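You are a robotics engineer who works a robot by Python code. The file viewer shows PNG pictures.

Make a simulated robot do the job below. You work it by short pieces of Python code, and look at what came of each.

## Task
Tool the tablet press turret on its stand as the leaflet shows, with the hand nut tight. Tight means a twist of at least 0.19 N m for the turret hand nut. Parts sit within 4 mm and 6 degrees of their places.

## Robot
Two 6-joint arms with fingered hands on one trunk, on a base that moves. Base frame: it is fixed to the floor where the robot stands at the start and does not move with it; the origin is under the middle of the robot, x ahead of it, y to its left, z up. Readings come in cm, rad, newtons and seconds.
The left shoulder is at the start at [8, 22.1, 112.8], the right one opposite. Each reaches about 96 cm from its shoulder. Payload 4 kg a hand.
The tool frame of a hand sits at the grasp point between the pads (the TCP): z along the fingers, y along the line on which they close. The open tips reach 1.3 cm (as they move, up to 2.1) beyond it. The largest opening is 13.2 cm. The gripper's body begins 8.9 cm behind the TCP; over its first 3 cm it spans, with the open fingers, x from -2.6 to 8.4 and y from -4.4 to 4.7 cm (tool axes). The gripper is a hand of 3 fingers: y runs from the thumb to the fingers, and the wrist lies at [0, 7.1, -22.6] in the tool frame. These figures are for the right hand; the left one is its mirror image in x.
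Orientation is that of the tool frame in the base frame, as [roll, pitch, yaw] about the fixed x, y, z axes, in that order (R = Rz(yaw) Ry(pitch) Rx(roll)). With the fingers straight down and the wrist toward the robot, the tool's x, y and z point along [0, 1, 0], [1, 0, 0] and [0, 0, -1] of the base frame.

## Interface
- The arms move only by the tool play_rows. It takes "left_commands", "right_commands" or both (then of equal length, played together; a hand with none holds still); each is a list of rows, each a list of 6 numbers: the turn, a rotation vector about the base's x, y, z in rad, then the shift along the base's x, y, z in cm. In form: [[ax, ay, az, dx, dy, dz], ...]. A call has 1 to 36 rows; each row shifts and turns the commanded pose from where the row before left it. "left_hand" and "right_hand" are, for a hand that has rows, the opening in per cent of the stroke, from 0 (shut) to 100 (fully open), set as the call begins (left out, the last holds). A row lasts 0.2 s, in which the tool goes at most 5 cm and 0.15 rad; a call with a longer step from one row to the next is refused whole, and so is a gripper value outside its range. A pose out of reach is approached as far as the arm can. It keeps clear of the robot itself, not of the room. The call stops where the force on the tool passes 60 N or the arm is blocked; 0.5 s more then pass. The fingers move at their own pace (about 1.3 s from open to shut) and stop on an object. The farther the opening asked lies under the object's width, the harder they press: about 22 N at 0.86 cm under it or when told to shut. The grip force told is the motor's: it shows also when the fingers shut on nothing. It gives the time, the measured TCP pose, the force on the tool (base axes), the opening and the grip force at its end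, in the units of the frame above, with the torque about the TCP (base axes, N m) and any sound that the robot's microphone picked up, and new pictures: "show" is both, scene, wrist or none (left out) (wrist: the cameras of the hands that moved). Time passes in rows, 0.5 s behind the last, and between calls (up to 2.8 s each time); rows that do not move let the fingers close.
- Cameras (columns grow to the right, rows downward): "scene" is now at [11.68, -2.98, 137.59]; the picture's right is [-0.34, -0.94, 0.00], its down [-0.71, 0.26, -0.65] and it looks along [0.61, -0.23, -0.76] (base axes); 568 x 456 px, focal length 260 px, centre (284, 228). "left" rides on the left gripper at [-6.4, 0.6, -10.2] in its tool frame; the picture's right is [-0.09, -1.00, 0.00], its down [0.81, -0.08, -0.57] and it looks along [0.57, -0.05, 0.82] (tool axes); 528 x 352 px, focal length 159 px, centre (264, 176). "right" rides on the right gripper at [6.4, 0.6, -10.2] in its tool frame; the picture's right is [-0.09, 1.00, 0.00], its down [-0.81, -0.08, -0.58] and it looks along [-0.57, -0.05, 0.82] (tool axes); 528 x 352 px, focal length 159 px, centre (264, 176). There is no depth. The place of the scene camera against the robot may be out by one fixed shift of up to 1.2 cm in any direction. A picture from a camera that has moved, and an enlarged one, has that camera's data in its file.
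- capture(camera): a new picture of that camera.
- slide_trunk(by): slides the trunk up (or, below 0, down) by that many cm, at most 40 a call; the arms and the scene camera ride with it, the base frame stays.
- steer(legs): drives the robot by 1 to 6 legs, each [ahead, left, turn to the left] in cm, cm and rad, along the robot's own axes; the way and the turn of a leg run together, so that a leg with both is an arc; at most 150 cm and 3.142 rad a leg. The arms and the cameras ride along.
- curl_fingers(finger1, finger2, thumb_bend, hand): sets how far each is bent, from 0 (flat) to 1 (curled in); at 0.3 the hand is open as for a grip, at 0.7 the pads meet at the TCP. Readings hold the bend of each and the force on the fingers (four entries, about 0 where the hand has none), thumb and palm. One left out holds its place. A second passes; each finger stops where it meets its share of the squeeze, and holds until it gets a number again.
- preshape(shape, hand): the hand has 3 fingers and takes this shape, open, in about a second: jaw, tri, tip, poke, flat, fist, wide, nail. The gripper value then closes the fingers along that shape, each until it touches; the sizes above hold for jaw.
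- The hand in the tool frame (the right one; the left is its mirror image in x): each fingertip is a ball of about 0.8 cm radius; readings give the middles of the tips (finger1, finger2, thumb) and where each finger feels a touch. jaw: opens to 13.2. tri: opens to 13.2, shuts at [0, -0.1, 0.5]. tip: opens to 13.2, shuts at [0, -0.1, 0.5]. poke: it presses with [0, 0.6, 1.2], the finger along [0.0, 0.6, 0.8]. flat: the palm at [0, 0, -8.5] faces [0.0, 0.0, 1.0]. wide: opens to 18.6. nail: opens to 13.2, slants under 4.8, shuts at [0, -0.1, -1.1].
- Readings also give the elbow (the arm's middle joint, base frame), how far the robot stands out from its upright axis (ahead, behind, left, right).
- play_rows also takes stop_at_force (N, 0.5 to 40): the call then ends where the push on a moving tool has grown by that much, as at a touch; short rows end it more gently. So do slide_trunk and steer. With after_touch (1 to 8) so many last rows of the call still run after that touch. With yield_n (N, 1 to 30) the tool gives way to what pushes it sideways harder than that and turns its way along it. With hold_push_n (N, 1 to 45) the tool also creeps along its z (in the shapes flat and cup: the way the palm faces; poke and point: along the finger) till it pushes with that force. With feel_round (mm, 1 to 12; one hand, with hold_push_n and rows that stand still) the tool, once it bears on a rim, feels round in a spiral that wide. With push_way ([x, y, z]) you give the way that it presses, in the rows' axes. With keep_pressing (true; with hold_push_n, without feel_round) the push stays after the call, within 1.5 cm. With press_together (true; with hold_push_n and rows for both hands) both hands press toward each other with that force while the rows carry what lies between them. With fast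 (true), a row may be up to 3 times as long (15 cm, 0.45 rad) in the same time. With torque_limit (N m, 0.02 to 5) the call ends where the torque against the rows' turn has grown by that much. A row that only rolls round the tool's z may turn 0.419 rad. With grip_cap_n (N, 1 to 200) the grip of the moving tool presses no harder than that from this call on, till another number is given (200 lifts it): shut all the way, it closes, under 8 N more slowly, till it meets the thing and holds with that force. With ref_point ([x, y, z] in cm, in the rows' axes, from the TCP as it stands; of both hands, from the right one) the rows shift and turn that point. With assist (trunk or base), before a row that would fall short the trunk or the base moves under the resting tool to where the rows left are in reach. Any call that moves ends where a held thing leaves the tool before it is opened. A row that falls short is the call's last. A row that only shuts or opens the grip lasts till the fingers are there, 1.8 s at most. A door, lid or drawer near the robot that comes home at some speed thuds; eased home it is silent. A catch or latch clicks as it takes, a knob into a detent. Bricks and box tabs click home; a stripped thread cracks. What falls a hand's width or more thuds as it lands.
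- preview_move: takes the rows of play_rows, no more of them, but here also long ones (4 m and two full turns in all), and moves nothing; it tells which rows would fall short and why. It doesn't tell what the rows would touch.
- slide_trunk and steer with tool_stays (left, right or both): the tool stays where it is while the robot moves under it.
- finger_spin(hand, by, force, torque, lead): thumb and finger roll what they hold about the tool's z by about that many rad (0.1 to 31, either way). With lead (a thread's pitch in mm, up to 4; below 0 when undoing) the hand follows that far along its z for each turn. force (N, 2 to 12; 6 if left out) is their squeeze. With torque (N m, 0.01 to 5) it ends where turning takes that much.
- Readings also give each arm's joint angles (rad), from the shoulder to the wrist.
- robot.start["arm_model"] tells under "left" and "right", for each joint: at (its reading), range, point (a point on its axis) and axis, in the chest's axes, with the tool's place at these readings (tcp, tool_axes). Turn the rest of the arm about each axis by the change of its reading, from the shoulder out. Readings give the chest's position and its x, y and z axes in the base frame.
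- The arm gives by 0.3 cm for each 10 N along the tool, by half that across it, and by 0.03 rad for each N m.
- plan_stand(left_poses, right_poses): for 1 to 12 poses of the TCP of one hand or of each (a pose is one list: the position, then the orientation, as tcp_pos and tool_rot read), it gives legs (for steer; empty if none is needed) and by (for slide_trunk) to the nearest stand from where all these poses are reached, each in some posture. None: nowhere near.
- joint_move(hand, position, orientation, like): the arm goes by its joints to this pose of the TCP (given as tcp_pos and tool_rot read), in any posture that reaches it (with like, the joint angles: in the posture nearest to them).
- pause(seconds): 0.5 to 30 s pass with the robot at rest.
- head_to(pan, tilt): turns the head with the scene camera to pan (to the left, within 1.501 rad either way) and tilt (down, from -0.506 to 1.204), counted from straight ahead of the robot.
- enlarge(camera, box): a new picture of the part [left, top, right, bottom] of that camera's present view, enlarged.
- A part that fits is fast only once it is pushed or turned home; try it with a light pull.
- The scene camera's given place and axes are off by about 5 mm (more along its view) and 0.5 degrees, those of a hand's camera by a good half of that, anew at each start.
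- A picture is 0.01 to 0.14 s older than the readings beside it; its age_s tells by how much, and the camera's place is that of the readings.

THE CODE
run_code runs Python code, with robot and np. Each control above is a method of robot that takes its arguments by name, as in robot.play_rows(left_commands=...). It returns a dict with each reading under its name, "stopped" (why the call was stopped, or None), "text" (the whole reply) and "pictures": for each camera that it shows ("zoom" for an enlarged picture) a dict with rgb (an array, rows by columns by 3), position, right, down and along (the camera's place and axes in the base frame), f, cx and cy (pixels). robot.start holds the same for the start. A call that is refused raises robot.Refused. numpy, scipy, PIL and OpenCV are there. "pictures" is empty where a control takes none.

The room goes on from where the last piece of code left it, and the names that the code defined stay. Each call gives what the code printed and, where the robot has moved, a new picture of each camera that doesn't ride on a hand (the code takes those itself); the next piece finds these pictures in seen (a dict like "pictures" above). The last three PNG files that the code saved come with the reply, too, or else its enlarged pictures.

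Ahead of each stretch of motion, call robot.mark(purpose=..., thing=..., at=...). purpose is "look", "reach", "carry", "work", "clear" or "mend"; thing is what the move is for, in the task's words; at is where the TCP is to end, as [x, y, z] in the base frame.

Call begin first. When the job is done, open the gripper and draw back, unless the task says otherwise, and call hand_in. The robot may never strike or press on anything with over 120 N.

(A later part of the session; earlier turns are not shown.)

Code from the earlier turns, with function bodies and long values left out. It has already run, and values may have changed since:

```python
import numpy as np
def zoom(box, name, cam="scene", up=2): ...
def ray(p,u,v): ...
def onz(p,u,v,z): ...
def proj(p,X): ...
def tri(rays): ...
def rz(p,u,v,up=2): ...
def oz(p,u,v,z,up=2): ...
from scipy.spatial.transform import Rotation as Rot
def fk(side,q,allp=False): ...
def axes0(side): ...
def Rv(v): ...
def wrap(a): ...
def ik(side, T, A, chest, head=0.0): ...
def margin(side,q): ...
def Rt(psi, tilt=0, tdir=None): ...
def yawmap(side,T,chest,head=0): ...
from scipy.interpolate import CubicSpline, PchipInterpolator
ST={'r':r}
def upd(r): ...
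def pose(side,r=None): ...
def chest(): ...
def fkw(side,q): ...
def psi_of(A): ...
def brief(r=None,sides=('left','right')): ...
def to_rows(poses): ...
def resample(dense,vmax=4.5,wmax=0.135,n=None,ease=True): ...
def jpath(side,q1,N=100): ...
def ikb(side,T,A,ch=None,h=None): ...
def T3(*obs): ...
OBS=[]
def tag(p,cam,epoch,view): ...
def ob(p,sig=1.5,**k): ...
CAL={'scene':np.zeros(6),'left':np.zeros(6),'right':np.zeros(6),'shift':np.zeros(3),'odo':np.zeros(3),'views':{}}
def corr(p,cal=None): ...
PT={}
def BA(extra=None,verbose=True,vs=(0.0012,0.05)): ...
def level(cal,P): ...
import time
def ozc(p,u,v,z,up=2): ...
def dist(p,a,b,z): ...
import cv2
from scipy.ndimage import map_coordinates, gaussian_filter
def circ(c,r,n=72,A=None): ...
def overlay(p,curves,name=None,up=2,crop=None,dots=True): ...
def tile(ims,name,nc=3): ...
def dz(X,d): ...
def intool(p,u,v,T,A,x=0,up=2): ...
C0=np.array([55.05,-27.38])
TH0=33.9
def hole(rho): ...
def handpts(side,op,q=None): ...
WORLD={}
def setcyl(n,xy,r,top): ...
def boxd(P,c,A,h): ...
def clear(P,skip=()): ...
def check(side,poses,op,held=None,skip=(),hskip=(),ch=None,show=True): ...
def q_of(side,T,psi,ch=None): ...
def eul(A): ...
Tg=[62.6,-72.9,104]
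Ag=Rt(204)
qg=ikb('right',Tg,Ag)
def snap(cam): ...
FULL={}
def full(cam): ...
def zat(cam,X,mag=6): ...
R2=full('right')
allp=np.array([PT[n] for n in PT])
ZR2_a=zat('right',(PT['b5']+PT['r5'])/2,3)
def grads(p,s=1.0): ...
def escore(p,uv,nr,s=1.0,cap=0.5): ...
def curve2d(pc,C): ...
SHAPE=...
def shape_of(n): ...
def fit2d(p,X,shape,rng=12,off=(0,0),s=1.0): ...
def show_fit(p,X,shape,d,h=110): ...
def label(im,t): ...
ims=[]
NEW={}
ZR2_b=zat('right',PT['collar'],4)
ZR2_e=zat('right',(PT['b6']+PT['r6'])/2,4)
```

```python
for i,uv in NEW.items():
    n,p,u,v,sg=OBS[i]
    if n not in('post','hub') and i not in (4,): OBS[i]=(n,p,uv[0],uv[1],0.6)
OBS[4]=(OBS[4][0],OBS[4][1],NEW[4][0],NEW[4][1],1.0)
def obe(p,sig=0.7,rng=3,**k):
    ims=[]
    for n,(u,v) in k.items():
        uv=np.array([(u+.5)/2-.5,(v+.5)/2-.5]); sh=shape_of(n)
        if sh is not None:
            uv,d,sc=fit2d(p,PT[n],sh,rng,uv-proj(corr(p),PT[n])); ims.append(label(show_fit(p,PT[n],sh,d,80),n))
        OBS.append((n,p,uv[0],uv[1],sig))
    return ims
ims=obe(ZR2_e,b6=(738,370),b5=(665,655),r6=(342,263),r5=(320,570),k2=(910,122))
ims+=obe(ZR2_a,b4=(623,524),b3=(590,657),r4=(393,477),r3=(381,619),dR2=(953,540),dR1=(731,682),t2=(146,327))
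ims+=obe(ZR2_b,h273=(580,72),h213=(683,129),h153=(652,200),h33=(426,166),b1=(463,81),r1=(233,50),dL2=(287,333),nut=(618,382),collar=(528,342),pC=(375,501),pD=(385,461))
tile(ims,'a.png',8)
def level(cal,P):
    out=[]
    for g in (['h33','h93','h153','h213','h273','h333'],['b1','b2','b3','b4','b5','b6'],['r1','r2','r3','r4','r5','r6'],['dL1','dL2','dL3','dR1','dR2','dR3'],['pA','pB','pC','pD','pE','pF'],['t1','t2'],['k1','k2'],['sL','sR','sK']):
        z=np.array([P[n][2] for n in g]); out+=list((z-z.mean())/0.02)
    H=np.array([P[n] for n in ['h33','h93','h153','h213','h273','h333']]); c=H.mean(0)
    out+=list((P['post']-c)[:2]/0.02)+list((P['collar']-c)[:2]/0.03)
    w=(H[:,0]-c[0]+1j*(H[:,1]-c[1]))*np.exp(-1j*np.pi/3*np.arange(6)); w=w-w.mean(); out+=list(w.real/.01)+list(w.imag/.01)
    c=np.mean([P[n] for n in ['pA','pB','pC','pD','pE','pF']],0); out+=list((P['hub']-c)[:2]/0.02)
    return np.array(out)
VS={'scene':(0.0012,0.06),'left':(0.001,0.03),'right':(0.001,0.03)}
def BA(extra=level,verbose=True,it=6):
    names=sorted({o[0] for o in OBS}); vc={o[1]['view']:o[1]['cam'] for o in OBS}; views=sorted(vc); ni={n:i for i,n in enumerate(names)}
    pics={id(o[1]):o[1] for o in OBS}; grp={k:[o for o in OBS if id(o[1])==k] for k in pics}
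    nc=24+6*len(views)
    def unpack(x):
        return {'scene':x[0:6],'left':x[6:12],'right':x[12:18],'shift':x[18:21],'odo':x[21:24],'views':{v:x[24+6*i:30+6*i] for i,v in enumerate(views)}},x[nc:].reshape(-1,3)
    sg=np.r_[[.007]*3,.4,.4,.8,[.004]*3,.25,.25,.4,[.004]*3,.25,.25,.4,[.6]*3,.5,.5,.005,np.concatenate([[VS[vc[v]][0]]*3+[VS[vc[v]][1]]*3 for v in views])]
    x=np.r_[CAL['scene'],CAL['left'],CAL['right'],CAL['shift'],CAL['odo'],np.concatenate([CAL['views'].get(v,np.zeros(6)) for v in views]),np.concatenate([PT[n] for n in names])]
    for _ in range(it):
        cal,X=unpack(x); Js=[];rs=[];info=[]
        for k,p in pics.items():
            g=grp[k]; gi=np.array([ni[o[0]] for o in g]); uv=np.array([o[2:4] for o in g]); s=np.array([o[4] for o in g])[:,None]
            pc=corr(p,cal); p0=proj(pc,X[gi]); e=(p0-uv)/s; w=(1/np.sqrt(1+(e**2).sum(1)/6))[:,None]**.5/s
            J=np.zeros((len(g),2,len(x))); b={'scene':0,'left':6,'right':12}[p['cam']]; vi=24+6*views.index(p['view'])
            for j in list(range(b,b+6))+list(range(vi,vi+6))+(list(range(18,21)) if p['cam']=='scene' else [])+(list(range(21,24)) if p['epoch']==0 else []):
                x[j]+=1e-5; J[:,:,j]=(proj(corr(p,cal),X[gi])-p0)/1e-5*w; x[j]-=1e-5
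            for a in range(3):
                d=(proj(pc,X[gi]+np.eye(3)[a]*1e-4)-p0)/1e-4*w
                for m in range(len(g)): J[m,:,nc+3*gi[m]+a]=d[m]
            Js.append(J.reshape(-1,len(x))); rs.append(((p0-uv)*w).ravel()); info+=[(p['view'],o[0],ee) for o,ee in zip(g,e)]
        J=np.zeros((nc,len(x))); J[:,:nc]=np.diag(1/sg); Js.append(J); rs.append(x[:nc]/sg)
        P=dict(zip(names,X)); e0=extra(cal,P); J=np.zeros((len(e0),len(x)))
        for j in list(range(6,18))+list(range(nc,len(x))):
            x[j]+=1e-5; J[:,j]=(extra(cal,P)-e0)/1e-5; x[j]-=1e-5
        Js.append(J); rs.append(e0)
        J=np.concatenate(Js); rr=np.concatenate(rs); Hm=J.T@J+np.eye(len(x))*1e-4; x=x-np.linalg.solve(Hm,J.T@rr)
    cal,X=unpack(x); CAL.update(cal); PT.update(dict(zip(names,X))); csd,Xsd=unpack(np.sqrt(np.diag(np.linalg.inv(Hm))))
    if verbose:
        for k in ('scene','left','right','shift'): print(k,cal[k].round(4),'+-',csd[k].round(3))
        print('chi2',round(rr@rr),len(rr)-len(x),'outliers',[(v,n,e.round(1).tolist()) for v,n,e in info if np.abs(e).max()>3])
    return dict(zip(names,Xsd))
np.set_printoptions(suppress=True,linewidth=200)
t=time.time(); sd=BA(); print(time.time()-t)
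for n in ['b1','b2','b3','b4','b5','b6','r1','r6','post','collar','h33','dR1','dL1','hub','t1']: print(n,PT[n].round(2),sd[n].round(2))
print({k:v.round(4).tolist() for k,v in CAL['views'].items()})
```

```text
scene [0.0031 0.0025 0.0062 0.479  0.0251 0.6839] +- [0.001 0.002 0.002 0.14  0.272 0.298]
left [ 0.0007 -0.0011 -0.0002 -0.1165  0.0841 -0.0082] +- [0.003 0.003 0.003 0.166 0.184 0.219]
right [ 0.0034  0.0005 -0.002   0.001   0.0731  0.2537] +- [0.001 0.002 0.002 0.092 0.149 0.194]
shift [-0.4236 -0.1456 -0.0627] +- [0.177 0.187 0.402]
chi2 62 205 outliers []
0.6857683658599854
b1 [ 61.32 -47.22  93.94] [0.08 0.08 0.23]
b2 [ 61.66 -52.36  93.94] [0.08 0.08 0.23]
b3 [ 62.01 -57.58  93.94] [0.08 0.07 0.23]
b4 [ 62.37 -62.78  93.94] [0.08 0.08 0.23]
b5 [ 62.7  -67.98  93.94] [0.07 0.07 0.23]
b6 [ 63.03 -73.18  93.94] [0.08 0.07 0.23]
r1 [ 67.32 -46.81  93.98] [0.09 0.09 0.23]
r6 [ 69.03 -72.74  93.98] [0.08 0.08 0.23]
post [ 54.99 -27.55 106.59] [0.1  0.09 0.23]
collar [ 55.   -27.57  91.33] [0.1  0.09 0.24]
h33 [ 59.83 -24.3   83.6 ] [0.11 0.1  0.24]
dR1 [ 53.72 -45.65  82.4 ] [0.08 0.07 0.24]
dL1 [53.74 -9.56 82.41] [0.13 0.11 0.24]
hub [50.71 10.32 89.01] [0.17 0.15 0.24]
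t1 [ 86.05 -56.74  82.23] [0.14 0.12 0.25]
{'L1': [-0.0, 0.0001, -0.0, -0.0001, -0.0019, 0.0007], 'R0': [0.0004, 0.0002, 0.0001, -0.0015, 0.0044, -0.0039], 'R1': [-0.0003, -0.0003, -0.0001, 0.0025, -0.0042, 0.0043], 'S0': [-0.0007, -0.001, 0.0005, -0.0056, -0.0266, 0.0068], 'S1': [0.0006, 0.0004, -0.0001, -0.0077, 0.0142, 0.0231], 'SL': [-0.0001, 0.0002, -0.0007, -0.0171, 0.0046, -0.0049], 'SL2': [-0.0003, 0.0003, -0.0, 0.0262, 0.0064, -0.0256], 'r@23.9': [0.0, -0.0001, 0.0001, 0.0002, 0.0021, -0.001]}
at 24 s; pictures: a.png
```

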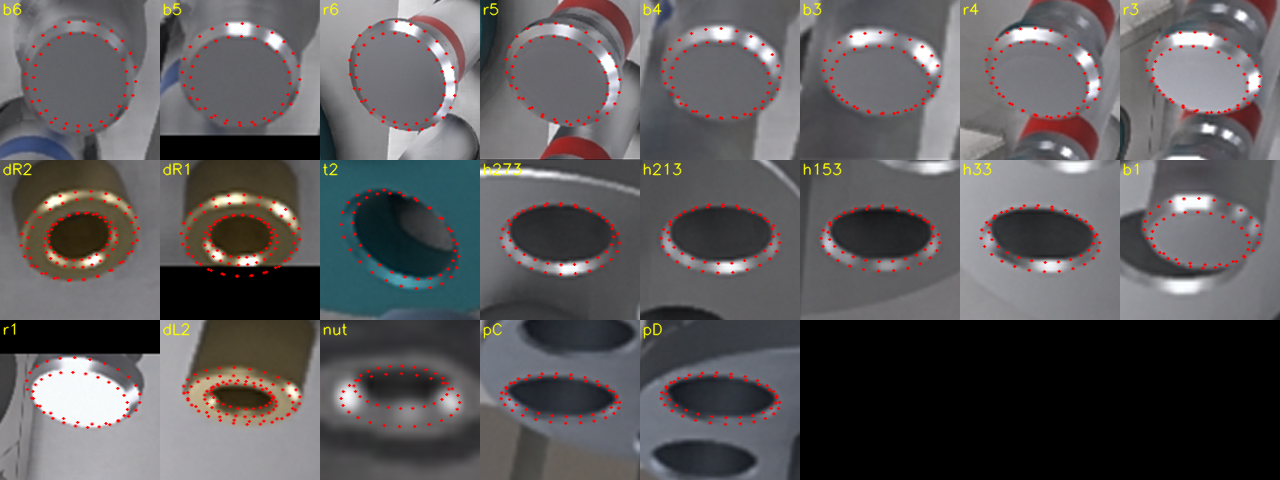

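```python
def refresh():
    global C0,TH0
    H=np.array([PT[n] for n in ['h33','h93','h153','h213','h273','h333']]); C0=H.mean(0)[:2]
    w=((H[:,0]-C0[0]+1j*(H[:,1]-C0[1]))*np.exp(-1j*np.pi/3*np.arange(6))).mean(); TH0=np.degrees(np.angle(w))
    print('C0',C0.round(2),'TH0 %.2f R %.3f z %.2f'%(TH0,abs(w),H[:,2].mean()))
    for n in ('thread','hex','collar','stand'): WORLD[n]=(C0,)+WORLD[n][1:]
refresh()
for i in range(1,7):
    setcyl('b%d'%i,PT['b%d'%i],.95,94.0); setcyl('b%db'%i,PT['b%d'%i],1.27,92.0); setcyl('r%d'%i,PT['r%d'%i],1.6,94.0)
def path(side,wps,start=None,vmax=4.6,wmax=0.14,acc=1.6,v0=0.8):
    """wps: [x,y,z,psi,(vlimit cm/row on the way to it)]; psi unwrapped from the present one"""
    T0,A0=start or pose(side); p0=psi_of(A0); tilt=Rot.from_matrix(A0@Rt(p0).T).as_rotvec()
    W=[list(T0)+[p0+360*round((wps[0][3]-p0)/360)]]+[list(w[:4]) for w in wps]; W=np.array(W,float); vl=[w[4] if len(w)>4 else vmax for w in wps]
    ds=np.maximum(np.linalg.norm(np.diff(W[:,:3],axis=0),axis=1),np.abs(np.radians(np.diff(W[:,3])))*12)+1e-3; s=np.r_[0,np.cumsum(ds)]
    f=PchipInterpolator(s,W,axis=0); u=np.linspace(0,s[-1],600); Q=f(u); seg=np.clip(np.searchsorted(s,u[1:]-1e-9)-1,0,len(vl)-1)
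    dl=np.maximum(np.linalg.norm(np.diff(Q[:,:3],axis=0),axis=1),np.abs(np.radians(np.diff(Q[:,3])))*vmax/wmax)+1e-9
    v=np.array(vl)[seg].astype(float); v[0]=min(v[0],v0); v[-1]=min(v[-1],v0*.6)
    for i in range(1,len(v)): v[i]=min(v[i],np.sqrt(v[i-1]**2+2*acc*dl[i]))
    for i in range(len(v)-2,-1,-1): v[i]=min(v[i],np.sqrt(v[i+1]**2+2*acc*dl[i]))
    t=np.r_[0,np.cumsum(dl/v)]; n=int(np.ceil(t[-1])); uu=np.interp(np.linspace(0,t[-1],n+1),t,u)
    return [(q[:3],Rv(tilt*max(0,1-x/s[1]))@Rt(q[3])) for q,x in zip(f(uu),uu)]
def play(side,poses,hand=None,hold=0,pv=True,**kw):
    rows=to_rows(poses).tolist()+[[0]*6]*hold
    while rows:
        part,rows=rows[:36],rows[36:]
        a={side+'_commands':part}
        if pv:
            t=robot.preview_move(**a)['text']
            if 'every row is in reach' not in t: print('PREVIEW',t); return None
        if hand is not None: a[side+'_hand']=hand
        r=upd(robot.play_rows(**a,**kw))
        if r['stopped']: break
    brief(sides=[side]); return r
def grip(side,pct,n=1,**kw):
    r=upd(robot.play_rows(**{side+'_commands':[[0]*6]*n,side+'_hand':pct},**kw)); brief(sides=[side]); print('  tips',r[side+'_fingertips'],'ff',r[side+'_finger forces']); return r
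def ydir(psi): return np.array([np.cos(np.radians(psi)),np.sin(np.radians(psi))])
g=PT['b6'][:2]-0.17*ydir(204)
P=path('right',[[*g,97.5,204,1.8],[*g,93.55,204,1.3]])
check('right',P,2.8)
robot.mark(purpose="reach", thing="blue punch", at=[*g,93.55])
r=play('right',P,hand=21.5); print(r['right_fingertips'])
Z=zat('right',PT['b6'],3)
T,A=pose('right'); overlay(Z,[np.array(r['right_fingertips'])@A.T+T,circ(PT['b6'],.8),circ(dz(PT['b6'],-.15),.95)],'a.png')
```

```text
C0 [ 55.   -27.54] TH0 33.79 R 5.816 z 83.60
right n 9 margin 0.39@0 jump 0.04 [('b6', 0.65, 7), ('b6b', 0.73, 8), ('r6', 0.79, 8), ('r5', 2.35, 8), ('b5b', 2.96, 8), ('b5', 3.13, 8)]
t 26.0 stopped None chest [3.34, -29.32, 144.8]
  right [ 63.04 -72.86  93.57] psi 204.2 z [-0.001  0.002 -1.   ] F [0.1, 0.5, -0.3] M [-0.01, -0.01, 0.04] open 2.91 grip 0.1 q [0.501, 0.379, 0.0, 1.45, 0.546, -1.386, 2.246]
[[1.25, 2.03, 0.41], [-1.18, 1.99, 0.41], [-0.03, -1.8, 0.27]]
at 26 s; pictures: scene, a.png
```

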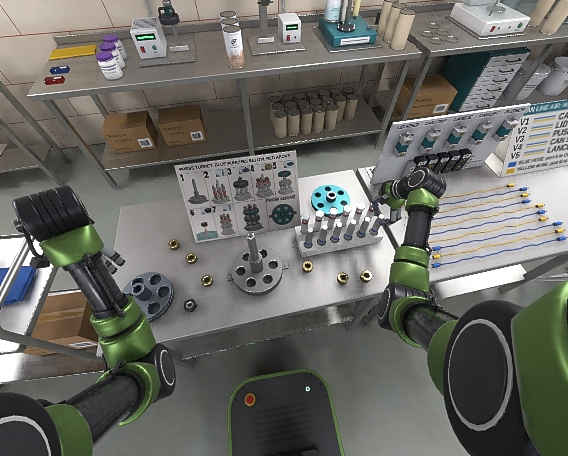

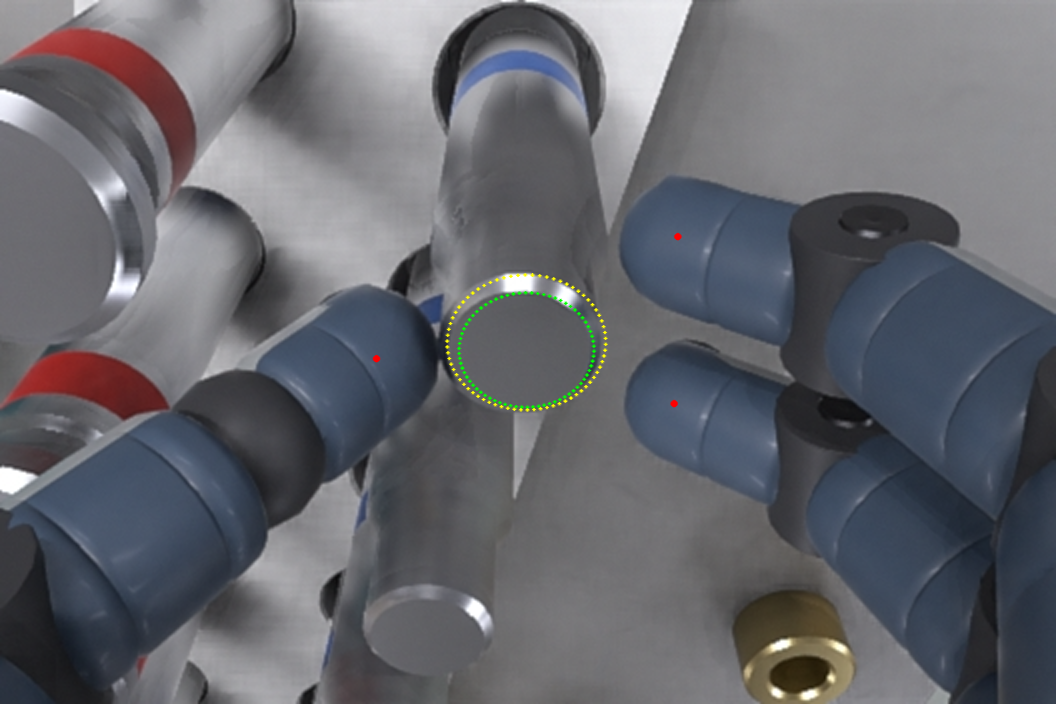

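```python
def camintool(p): 
    T,A=p['tcp']; return (A.T@(p['position']-T)).round(3),(A.T@p['along']).round(4)
print(camintool(Z),camintool(ZR2_e))
def addfit(p,names,rng=8,sig=0.8):
    ims=[]
    for n in names:
        sh=shape_of(n); uv,d,sc=fit2d(p,PT[n],sh,rng); OBS.append((n,p,uv[0],uv[1],sig)); ims.append(label(show_fit(p,PT[n],sh,d,80),'%s %.1f %.1f'%(n,*d)))
    return ims
ims=addfit(Z,['b6','b5','dR2'],sig=1.0)
sd=BA(); refresh(); print(PT['b6'],sd['b6'])
T,A=pose('right'); e=A.T@(PT['b6']-T); print('in tool',e)
d=A@np.array([e[0],0,0]); 
robot.mark(purpose="reach", thing="blue punch", at=(T+d).tolist())
r=upd(robot.play_rows(right_commands=[[0,0,0,d[0],d[1],0]]+[[0]*6]*3,right_hand=0)); brief(sides=['right']); print(r['text'])
Z=zat('right',PT['b6'],3)
T,A=pose('right'); overlay(Z,[np.array(r['right_fingertips'])@A.T+T,circ(PT['b6'],.8),circ(dz(PT['b6'],-.15),.95)],'a.png'); tile(ims,'b.png')
```

```text
(array([  6.508,   0.601, -10.153]), array([-0.5713, -0.0535,  0.819 ])) (array([  6.354,   0.604, -10.075]), array([-0.5721, -0.0521,  0.8186]))
scene [0.0032 0.0024 0.0061 0.4753 0.0317 0.6896] +- [0.001 0.002 0.002 0.14  0.272 0.298]
left [ 0.0007 -0.001  -0.0002 -0.1138  0.0782  0.0078] +- [0.003 0.003 0.003 0.162 0.183 0.219]
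right [ 0.0037  0.0001 -0.0026  0.0495  0.0851  0.2703] +- [0.001 0.002 0.002 0.089 0.149 0.193]
shift [-0.4123 -0.1539 -0.0779] +- [0.177 0.184 0.401]
chi2 67 211 outliers []
C0 [ 55.01 -27.53] TH0 33.80 R 5.815 z 83.59
[ 63.05302412 -73.16507879  93.9318835 ] [0.0742263  0.07259352 0.23166049]
in tool [ 0.2829479   0.11323142 -0.36238308]
t 27.5 stopped None chest [3.35, -29.33, 144.8]
  right [ 63.25 -73.22  93.6 ] psi 204.2 z [-0.003  0.001 -1.   ] F [-0.9, 0.1, 0.0] M [0.01, 0.02, 0.02] open 1.43 grip 21.6 q [0.506, 0.384, 0.0, 1.442, 0.548, -1.386, 2.243]
clock: 27.5
left_tcp_pos: [48.88, 6.71, 112.09]
left_tool_rot: [3.14, 0.002, -0.658]
left_wrist_force: [0.8, -0.5, -1.7]
left_mean force: [0.28, -0.23, 0.12]
left_wrist_torque: [-0.03, -0.02, -0.01]
left_opening: 5.26
left_grip_force: 0.0
left_shape: jaw
left_bend: [0.54, 0.54, 0.54]
left_finger forces: [0.0, 0.0, 0.0, 0.1, 0.1, 0.0]
left_fingertips: [[-1.24, 3.47, 0.65], [1.22, 3.44, 0.55], [0.02, -3.68, 0.37]]
left_joint angles: [0.243, 0.218, 0.0, 2.314, -0.435, -1.916, -2.758]
left_elbow: [22.37, -4.08, 108.95]
right_tcp_pos: [63.25, -73.22, 93.6]
right_tool_rot: [3.139, 0.002, -1.149]
right_wrist_force: [-0.9, 0.1, 0.0]
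right_mean force: [-0.16, -0.11, 0.13]
right_wrist_torque: [0.01, 0.02, 0.02]
right_opening: 1.43
right_grip_force: 21.6
right_shape: jaw
right_bend: [0.7, 0.7, 0.62]
right_finger forces: [2.6, 2.6, 0.1, 0.1, 4.7, 0.1]
right_fingertips: [[1.22, 0.76, 0.42], [-1.17, 0.74, 0.46], [0.06, -2.08, 0.27]]
right_touch: [[0.7, 0.36, 0.5], [-0.71, 0.38, 0.46], [-0.04, -1.45, 0.26]]
right_joint angles: [0.506, 0.384, 0.0, 1.442, 0.548, -1.386, 2.243]
right_elbow: [26.61, -60.0, 111.34]
right joints allow a turn about the tool's z of: [0.698, -1.222]
trunk travel left (down, up): [-70.0, 14.0]
robot x, y, heading: [3.16, -29.43, 0.006]
stands out: [66.2, 29.0, 42.2, 53.3]
chest position: [3.35, -29.33, 144.8]
chest axes: [[1.0, 0.0067, -0.0025], [-0.0067, 1.0, 0.0005], [0.0025, -0.0004, 1.0]]
head pan, tilt: [-0.15, 0.979]
at 27 s; pictures: scene, a.png, b.png
```

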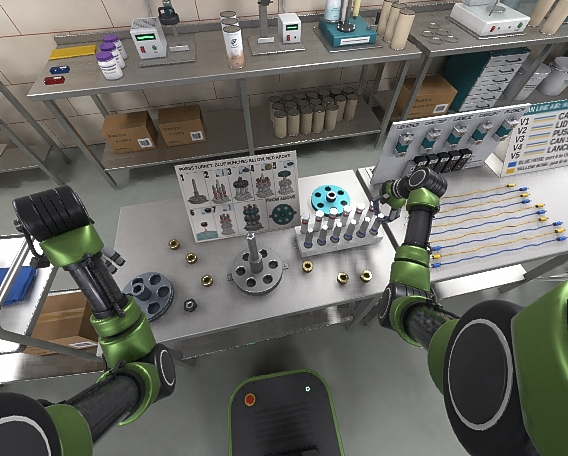

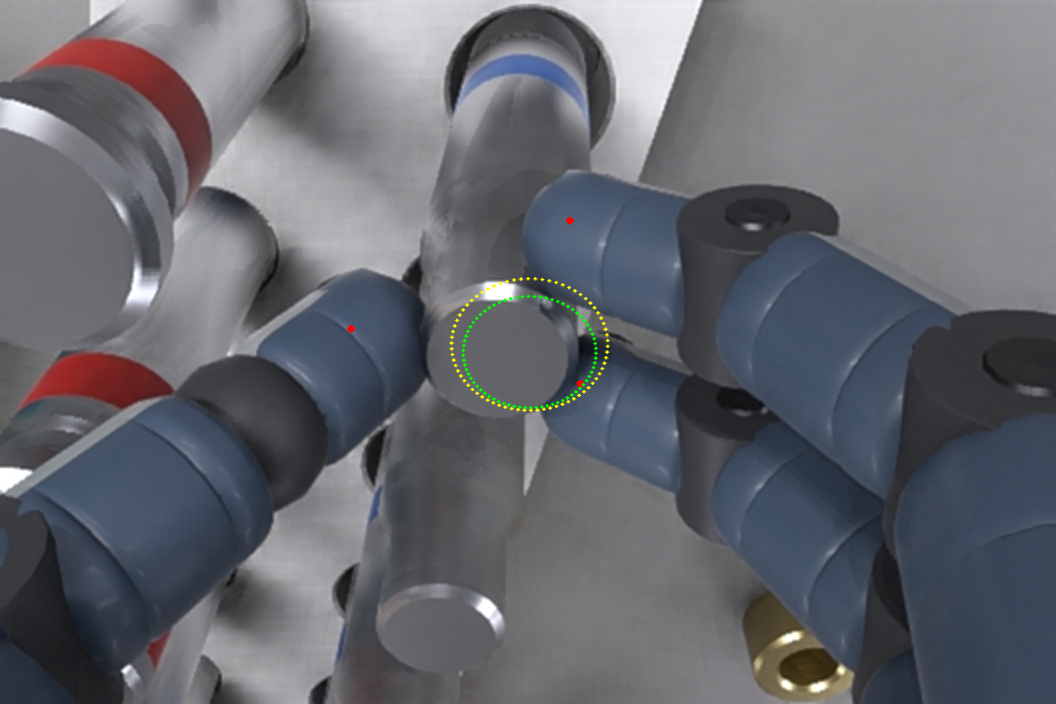

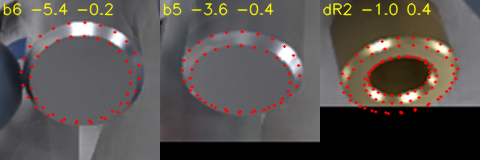

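```python
CIT={'right':[],'left':[]}
def campose(side):
    p=full(side); B=np.stack([p['right'],p['down'],p['along']],1).astype(float); U,_,Vt=np.linalg.svd(B); return np.array(p['position'],float),U@Vt
def note_cit(side):
    T,A=pose(side); c,B=campose(side); CIT[side].append((A.T@(c-T),A.T@B))
for p in (Z,ZR2_e):
    T,A=p['tcp']; B=np.stack([p['right'],p['down'],p['along']],1); CIT['right'].append((A.T@(p['position']-T),A.T@B))
def tpose(side):
    """TCP pose from the hand camera's pose (less noisy)"""
    c,B=campose(side); m=np.array([6.4 if side=='right' else -6.4,.6,-10.2])
    n=len(CIT[side]); m=(m*3+sum(k[0] for k in CIT[side]))/(3+n); Bm=Rot.from_matrix(np.array([k[1] for k in CIT[side]])).mean().as_matrix()
    A=B@Bm.T; return c-A@m,A
T,A=pose('right')
robot.mark(purpose="carry", thing="blue punch", at=[*hole(34),94.4])
P=path('right',[[T[0]+.15,T[1]+.1,T[2]+1.5,204.2,1.0],[T[0]+.15,T[1]+.1,T[2]+5.2,204.2,1.6]])
r=play('right',P,hold=2); print(r['right_mean force'],r['right_fingertips'],r['right_finger forces'])
note_cit('right'); print([k[0].round(2) for k in CIT['right']],tpose('right')[0])
T,A=tpose('right')
Z=zat('right',T+[0,0,-6],3)
ax=T+A@[0,-.4,0]
def punch_curves(top,u=(0,0,-1)):
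    u=np.array(u,float); A=Rot.align_vectors([-u],[[0,0,1]])[0].as_matrix()
    return [circ(top,.8,24,A),circ(top+u*2.5,1.27,24,A),circ(top+u*12.6,1.59,36,A),circ(top+u*13.1,1.59,36,A)]
cv=punch_curves(ax+[0,0,.35])
overlay(Z,cv,'a.png'); Zs=zat('scene',T+[0,0,-6]); overlay(Zs,cv,'b.png')
```

```text
t 29.2 stopped None chest [3.43, -29.46, 144.66]
  right [ 63.43 -73.13  98.74] psi 204.2 z [-0.003  0.001 -1.   ] F [-0.1, -0.2, -5.2] M [0.0, 0.01, -0.05] open 1.24 grip 22.1 q [0.501, 0.417, 0.0, 1.543, 0.538, -1.499, 2.316]
[-0.04, 0.24, -4.98] [[1.22, 0.76, 0.42], [-1.19, 0.62, 0.55], [-0.02, -1.87, 0.35]] [10.7, 10.7, 0.0, 0.0, 17.8, 0.0]
[array([  6.34,   0.71, -10.16]), array([  6.35,   0.6 , -10.08]), array([  6.29,   0.65, -10.17])] [ 63.40267878 -73.0647728   98.74095578]
at 29 s; pictures: scene, a.png, b.png
```

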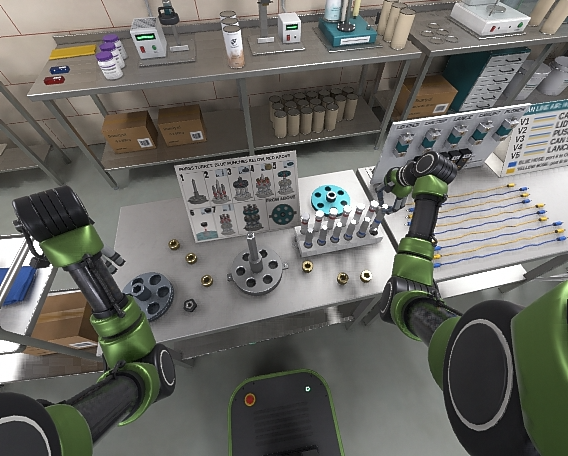

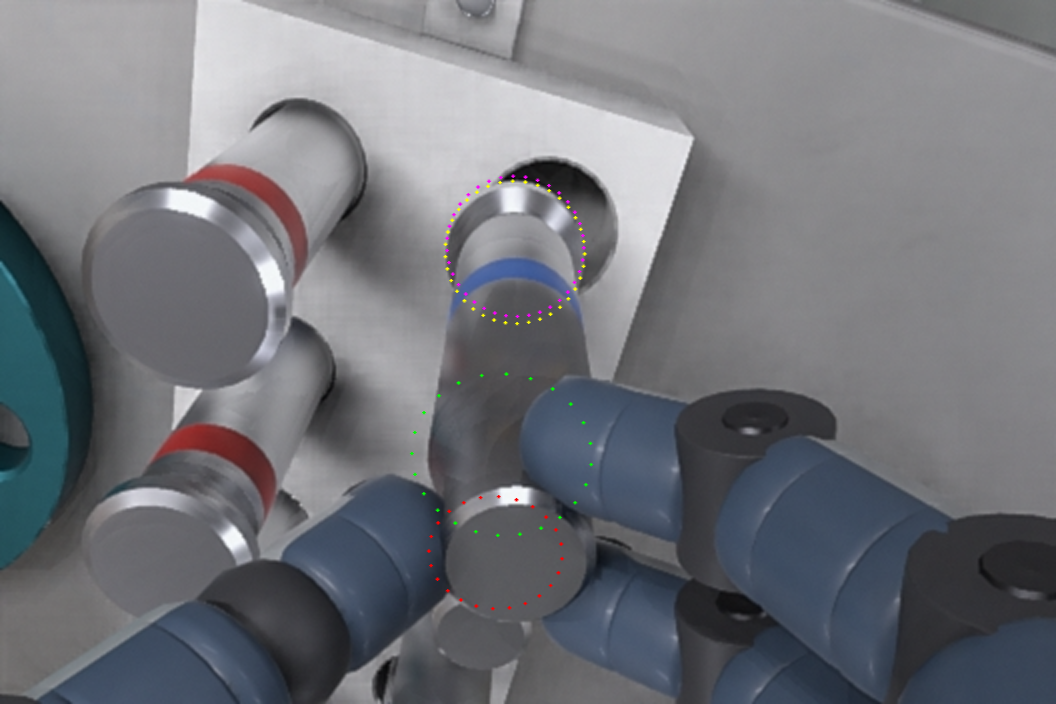

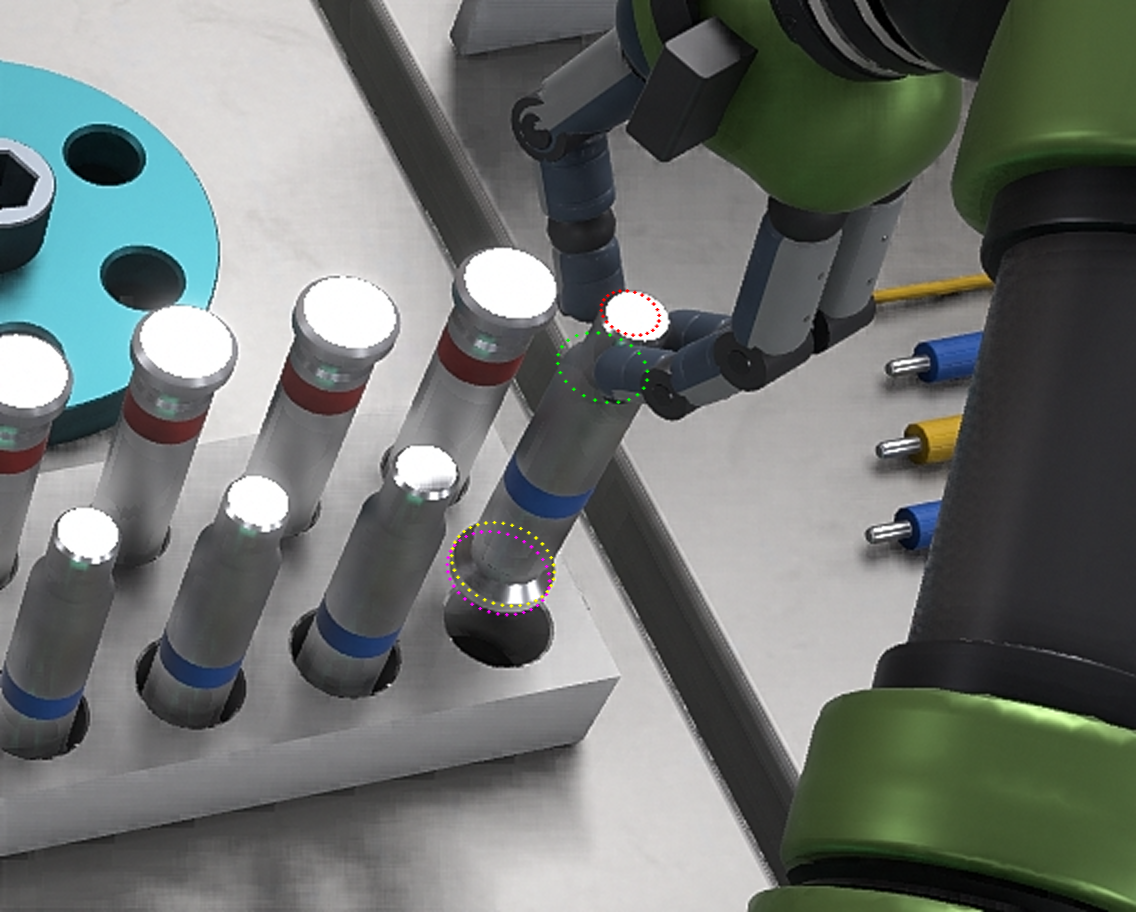

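```python
def fitarc(p,X,r,a0,a1,rng=14,A=None,s=1.0,extra=()):
    """2D shift of a horizontal arc (base angles a0..a1 deg); returns the point on the same height"""
    pc=corr(p); uvs=[];nrs=[]
    for (h,rr,b0,b1) in [(0,r,a0,a1)]+list(extra):
        t=np.radians(np.linspace(b0,b1,40)); C=dz(X,h)+np.stack([np.cos(t),np.sin(t),0*t],1)*rr; uv=proj(pc,C); g=np.gradient(uv,axis=0); n=np.stack([g[:,1],-g[:,0]],1)
        uvs.append(uv); nrs.append(n/np.linalg.norm(n,axis=1,keepdims=True))
    uv=np.concatenate(uvs); nr=np.concatenate(nrs); best=np.zeros(2)
    for R_,st in ((rng,1.0),(1.0,.2)):
        g=np.arange(-R_,R_+1e-6,st); D=np.stack(np.meshgrid(g,g),-1).reshape(-1,2)+best
        sc=escore(p,uv[None]+D[:,None],nr[None],s).mean(1); best=D[sc.argmax()]
    c=proj(pc,X)+best; o,d=ray(pc,*c); Y=o+d*(X[2]-o[2])/d[2]
    ext=np.abs(uv+best-c).max()*1.5; h=150; up=h/ext
    im=cv2.warpAffine(p['rgb'],np.array([[up,0,h-c[0]*up],[0,up,h-c[1]*up]]),(2*h,2*h),flags=cv2.INTER_CUBIC)
    for u in (uv+best)[::2]:
        q=(u-c)*up+h; cv2.circle(im,(int(q[0]*16),int(q[1]*16)),16,(255,0,0),-1,cv2.LINE_AA,4)
    return Y,label(im,'%.2f %.2f sc %.2f'%(*(Y-X)[:2],sc.max()))
def camdir(side,A): 
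    v=A[:,0]*(1 if side=='right' else -1); return np.degrees(np.arctan2(v[1],v[0]))
HELD={}
def meas_blue(side,guess=(0,-.3)):
    T,A=tpose(side); cd=camdir(side,A); ztop=HELD.get('ztop',-.33)
    top=T+A@[0,-.15,ztop]; Zt=zat(side,top,4)
    top,i1=fitarc(Zt,top,.8,0,351,rng=22,extra=[(-.15,.95,cd-70,cd+70)])
    hd=T+A@[guess[0],guess[1],ztop+12.62]; Zh=zat(side,hd,6)
    hd,i2=fitarc(Zh,hd,1.59,cd-100,cd+100,rng=22)
    HELD.update(top=A.T@(top-T),low=A.T@(hd-T)); print('top in tool',HELD['top'].round(2),'head in tool',HELD['low'].round(2))
    return [i1,i2]
ims=meas_blue('right'); tile(ims,'a.png',2)
def heldpts(kind,xy=(0,-.3)):
    if kind=='blue': return np.array([[*xy,z,1.27] for z in np.arange(2.5,11.5,1)]+[[*xy,11.6,1.6]])
h34=hole(34); off=Rt(280)@HELD['low']; g=h34-off[:2]
P=path('right',[[58.5,-71,99.6,205],[56.6,-56,99.6,215],[57.5,-43,99.4,225],[62,-35,99,236],[63,-28.5,98.5,260,2.5],[*g,97.6,280,2]])
for n in ('b6','b6b'): WORLD.pop(n,None)
check('right',P,1.4,heldpts('blue'));
```

```text
top in tool [-0.16 -0.19 -0.33] head in tool [-0.14 -0.42 12.29]
right n 24 margin 0.31@23 jump 0.12 [('h:stand', 0.4, 23), ('h:rack', 1.24, 0), ('h:b1b', 1.5, 8), ('h:b1', 1.82, 8), ('h:b5b', 1.84, 1), ('hex', 1.87, 23)]
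at 29 s; pictures: a.png
```

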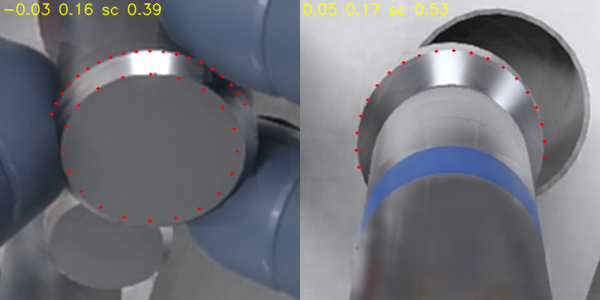

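```python
r=play('right',P,hold=1); note_cit('right')
T,A=tpose('right'); print(T,r['right_fingertips'],r['right_finger forces'])
ims=meas_blue('right',HELD['low'][:2])
Zh=zat('right',dz(PT['h33'],0),4); Zw=zat('right',dz(PT['collar'],-7.7),2)
HN={34:'h33',94:'h93',154:'h153',214:'h213',274:'h273',334:'h333'}
overlay(Zw,[circ(PT[n],1.85,36) for n in HN.values()]+[circ(T+A@HELD['low'],1.59,36),circ(dz(PT['h33'],0),0.1,9),circ([*C0,83.6],9,120)],'b.png',up=3)
Zs=zat('scene',PT['collar']); overlay(Zs,[circ(PT[n],1.85,36) for n in HN.values()]+[circ(T+A@HELD['low'],1.59,36)],'c.png'); tile(ims,'a.png',2)
```

```text
t 35.2 stopped None chest [3.47, -29.23, 144.74]
  right [ 60.12 -24.61  97.84] psi 279.9 z [-0.001  0.002 -1.   ] F [-0.7, 0.2, -4.8] M [-0.02, -0.02, 0.01] open 1.29 grip 22.0 q [-0.368, 0.459, 0.0, 1.45, 0.689, -1.7, 1.941]
[ 59.9726867  -24.61355504  97.92628432] [[1.22, 0.64, 0.36], [-1.2, 0.5, 0.36], [-0.02, -1.87, 0.35]] [11.6, 12.3, 0.1, 0.0, 18.4, 0.0]
top in tool [-0.19 -0.23 -0.33] head in tool [-0.29 -0.33 12.29]
at 35 s; pictures: scene, b.png, c.png, a.png
```

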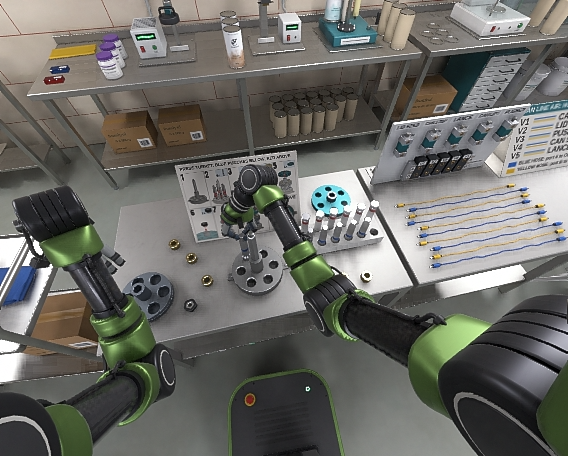

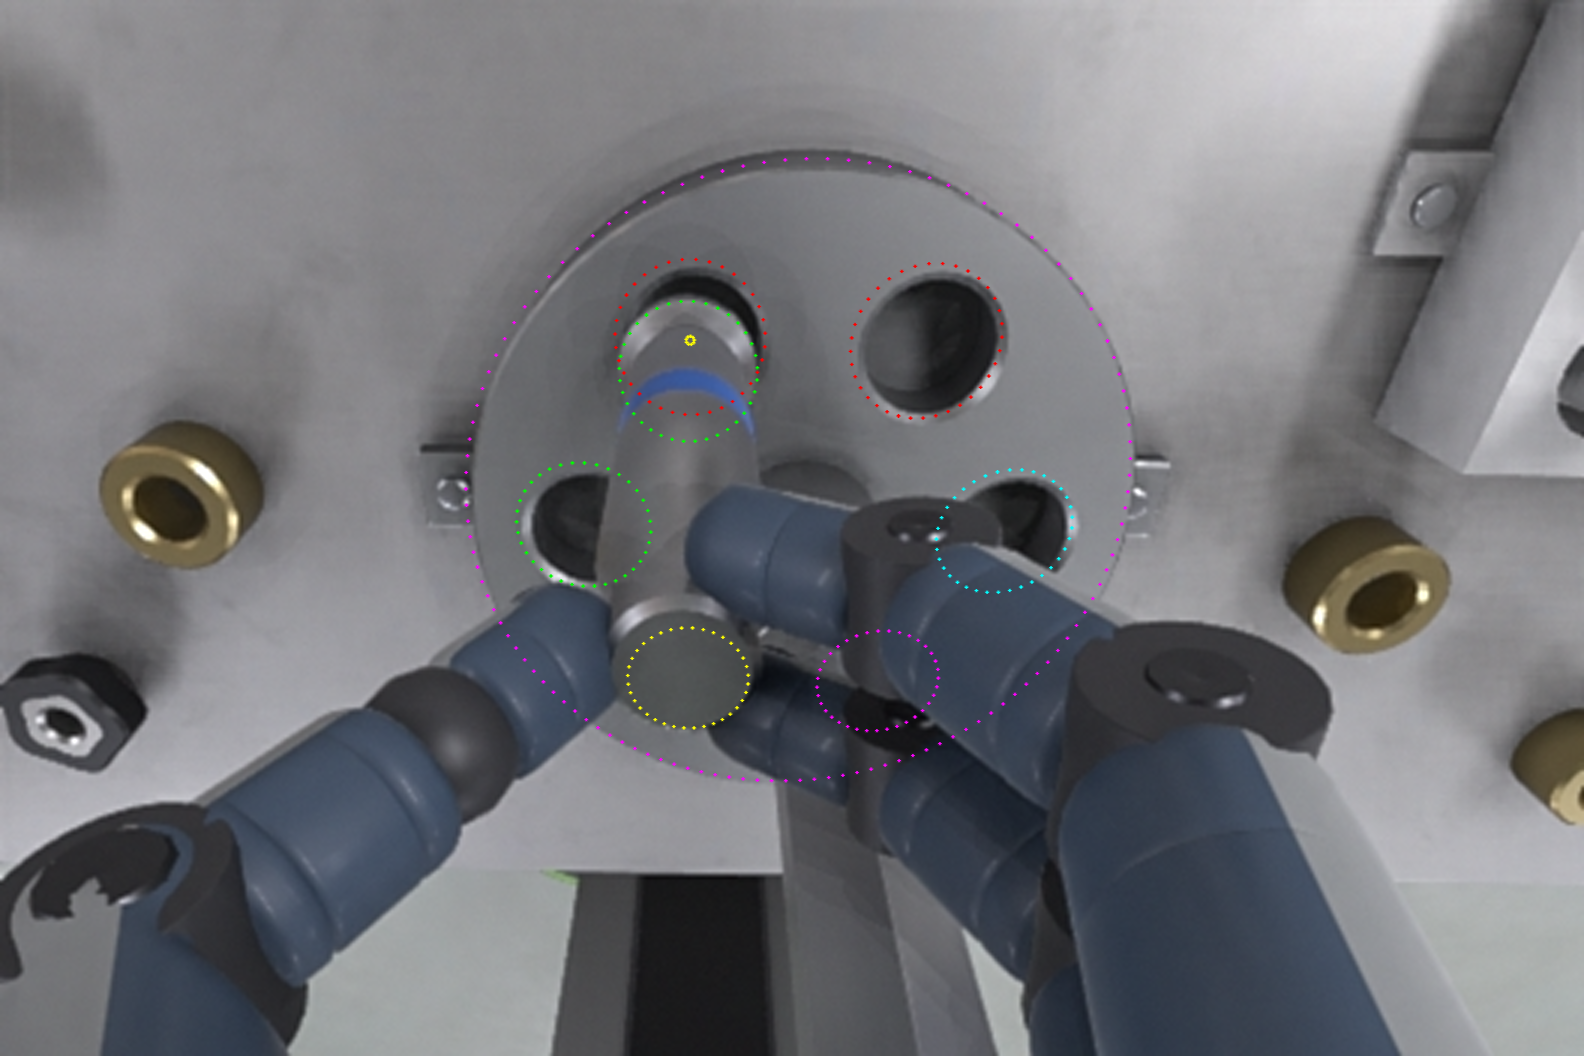

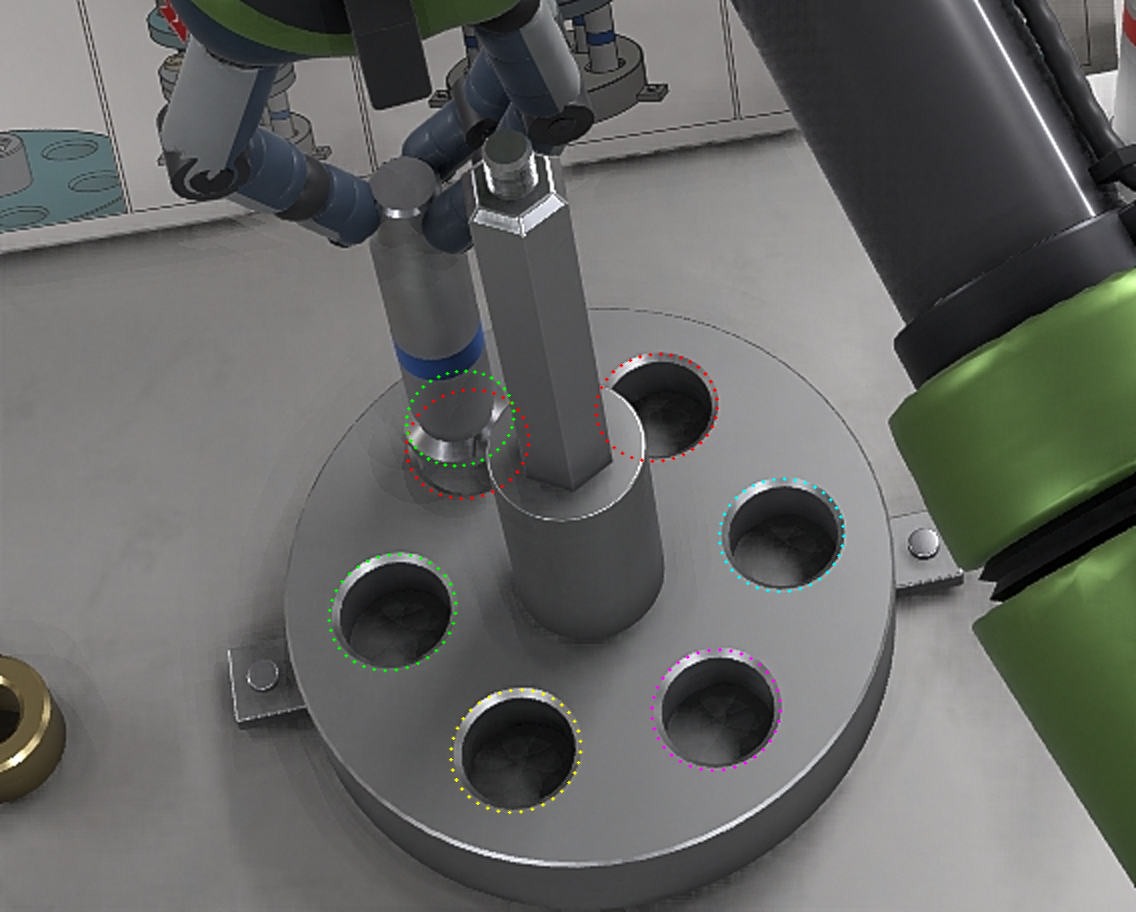

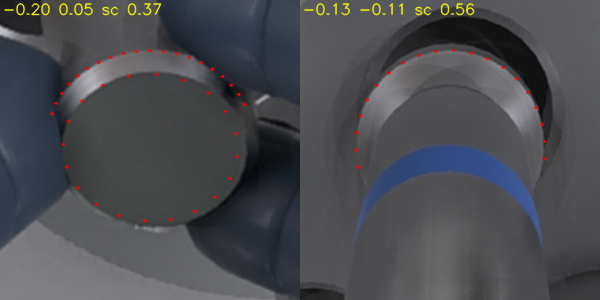

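```python
SHAPE['s']=[(0,.42),(-.1,.5)]
def observe(cam,names,mag=None,rng=14,sig=0.8,add=True):
    ims=[]; D={}
    for n in names:
        p=full(cam); X=PT[n]; sh=shape_of(n); dist_=np.linalg.norm(X-p['position']); m=mag or min(6,max(2,0.25*p['rgb'].shape[0]/(p['f']*max(r for h,r in sh)/dist_)))
        z=zat(cam,X,m); uv,d,sc=fit2d(z,X,sh,rng); D[n]=(z,uv,d,sc)
        if add: OBS.append((n,z,uv[0],uv[1],sig))
        ims.append(label(show_fit(z,X,sh,d,100),'%s %.1f %.1f s%.2f'%(n,*d,sc)))
    observe.D=D
    return ims
n0=len(OBS)
ims=observe('right',['h333','h33','h93','dL1','dR1','nut','dL2'],rng=18)+observe('scene',['h93','h153','h213','h273','h333','post','dL1','nut'],rng=5)
tile(ims,'a.png',8)
```

```text
at 35 s; pictures: a.png
```

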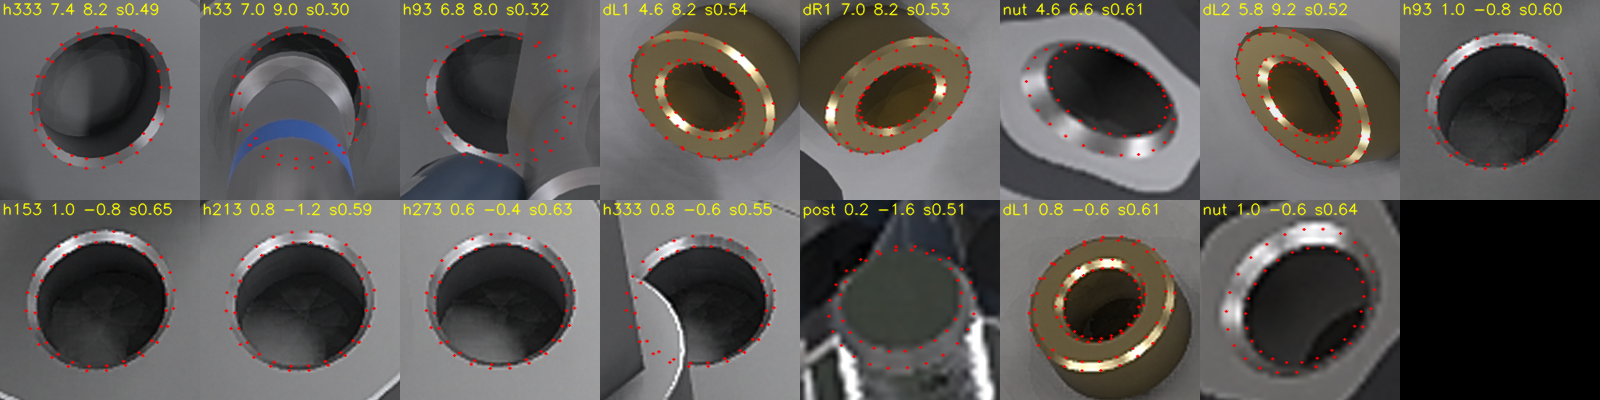

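```python
TIES=[]
def extra(cal,P):
    out=list(level(cal,P))
    for n,T,A,xy,s in TIES: out+=list(((A.T@(P[n]-T))[:2]-xy)/s)
    return np.array(out)
T,A=tpose('right'); tp=np.array(r['right_fingertips'])
PT['bH1']=T+A@HELD['top']
ims=observe('right',['bH1'],rng=10,sig=1.5)+observe('scene',['bH1'],rng=8)
TIES.append(('bH1',T,A,np.array([0.0,-0.28]),np.array([0.06,0.1])))
sd=BA(extra); refresh(); print(A.T@(PT['bH1']-T),sd['bH1'])
for n in ['b1','b5','r1','post','collar','h33','dR1','dL1','hub','t1']: print(n,PT[n].round(2),sd[n].round(2))
print({k:v.round(4).tolist() for k,v in CAL['views'].items() if '@' in k})
HELD['ztop']=(A.T@(PT['bH1']-T))[2]
ims+=meas_blue('right',HELD['low'][:2]); 
print('head - hole',(T+A@HELD['low']-PT['h33']).round(2))
tile(ims[:2],'a.png',2)
```

```text
scene [ 0.003   0.0016  0.0056  0.4759 -0.0308  0.7028] +- [0.001 0.001 0.001 0.136 0.268 0.292]
left [ 0.0002 -0.0014 -0.0012 -0.2655  0.1481 -0.0093] +- [0.003 0.003 0.002 0.133 0.162 0.202]
right [ 0.0018  0.0011 -0.0027  0.015  -0.0124  0.245 ] +- [0.001 0.001 0.001 0.067 0.139 0.189]
shift [-0.4499 -0.284  -0.0951] +- [0.151 0.16  0.393]
chi2 86 244 outliers []
C0 [ 54.97 -27.66] TH0 33.86 R 5.804 z 83.71
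[-0.04583996 -0.21028928 -0.25257281] [0.04798196 0.05820642 0.23217279]
b1 [ 61.32 -47.3   93.98] [0.05 0.05 0.23]
b5 [ 62.73 -68.06  93.98] [0.05 0.05 0.23]
r1 [ 67.32 -46.89  94.03] [0.05 0.06 0.23]
post [ 54.97 -27.67 106.67] [0.05 0.05 0.23]
collar [ 54.98 -27.69  91.42] [0.05 0.05 0.23]
h33 [ 59.79 -24.43  83.71] [0.05 0.06 0.23]
dR1 [ 53.7  -45.75  82.54] [0.04 0.05 0.23]
dL1 [53.69 -9.71 82.54] [0.07 0.07 0.23]
hub [50.66 10.12 89.13] [0.09 0.09 0.24]
t1 [ 86.03 -56.8   82.31] [0.1  0.08 0.24]
{'r@23.9': [0.0, -0.0004, 0.0004, 0.0325, 0.0061, 0.015], 'r@26.0': [0.0002, 0.0006, 0.0004, -0.0498, 0.001, 0.0158], 'r@35.2': [0.0008, -0.001, 0.0001, 0.0251, 0.0215, -0.0361], 's@35.2': [0.0002, 0.0001, -0.0002, -0.0127, -0.0068, -0.0094]}
top in tool [-0.05 -0.24 -0.25] head in tool [-0.16 -0.38 12.37]
head - hole [-0.06  0.19  1.85]
at 35 s; pictures: a.png
```

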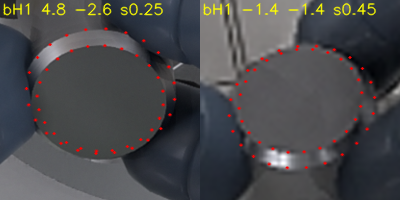

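```python
def rowsz(side,dxy,dzs,**kw):
    rows=[[0,0,0,0,0,-z] for z in dzs]; rows[0][3:5]=[float(dxy[0]),float(dxy[1])]
    r=upd(robot.play_rows(**{side+'_commands':rows},**kw)); brief(sides=[side]); print('  ff',r[side+'_finger forces'],'tips',r[side+'_fingertips']); return r
r=rowsz('right',(0.06,-0.19),[.3,.3,.4,.4,.5,.5,.4]+[.15]*8,stop_at_force=7)
note_cit('right'); T,A=tpose('right'); print(T)
Zw=zat('right',PT['h33'],3); overlay(Zw,[circ(PT['h33'],1.85,36)],'a.png')
Zs=zat('scene',PT['collar']); overlay(Zs,[],'b.png')
```

```text
t 38.5 stopped stopped in row 14 (right hand): the force on the tool changed by as much as was asked; the commanded pose now lies on the row's line, as far along as the tool got chest [3.46, -29.23, 144.73]
  right [ 60.1  -24.95  94.45] psi 279.9 z [-0.003  0.002 -1.   ] F [0.0, -0.3, -2.2] M [0.01, -0.01, 0.0] open 1.3 grip 21.8 q [-0.363, 0.44, 0.0, 1.381, 0.686, -1.634, 1.88]
  ff [12.7, 12.4, 0.0, 0.0, 19.4, 0.0] tips [[1.22, 0.64, 0.36], [-1.2, 0.5, 0.36], [-0.02, -1.87, 0.35]]
[ 60.02413196 -24.90134862  94.39943354]
at 39 s; pictures: scene, a.png, b.png
```

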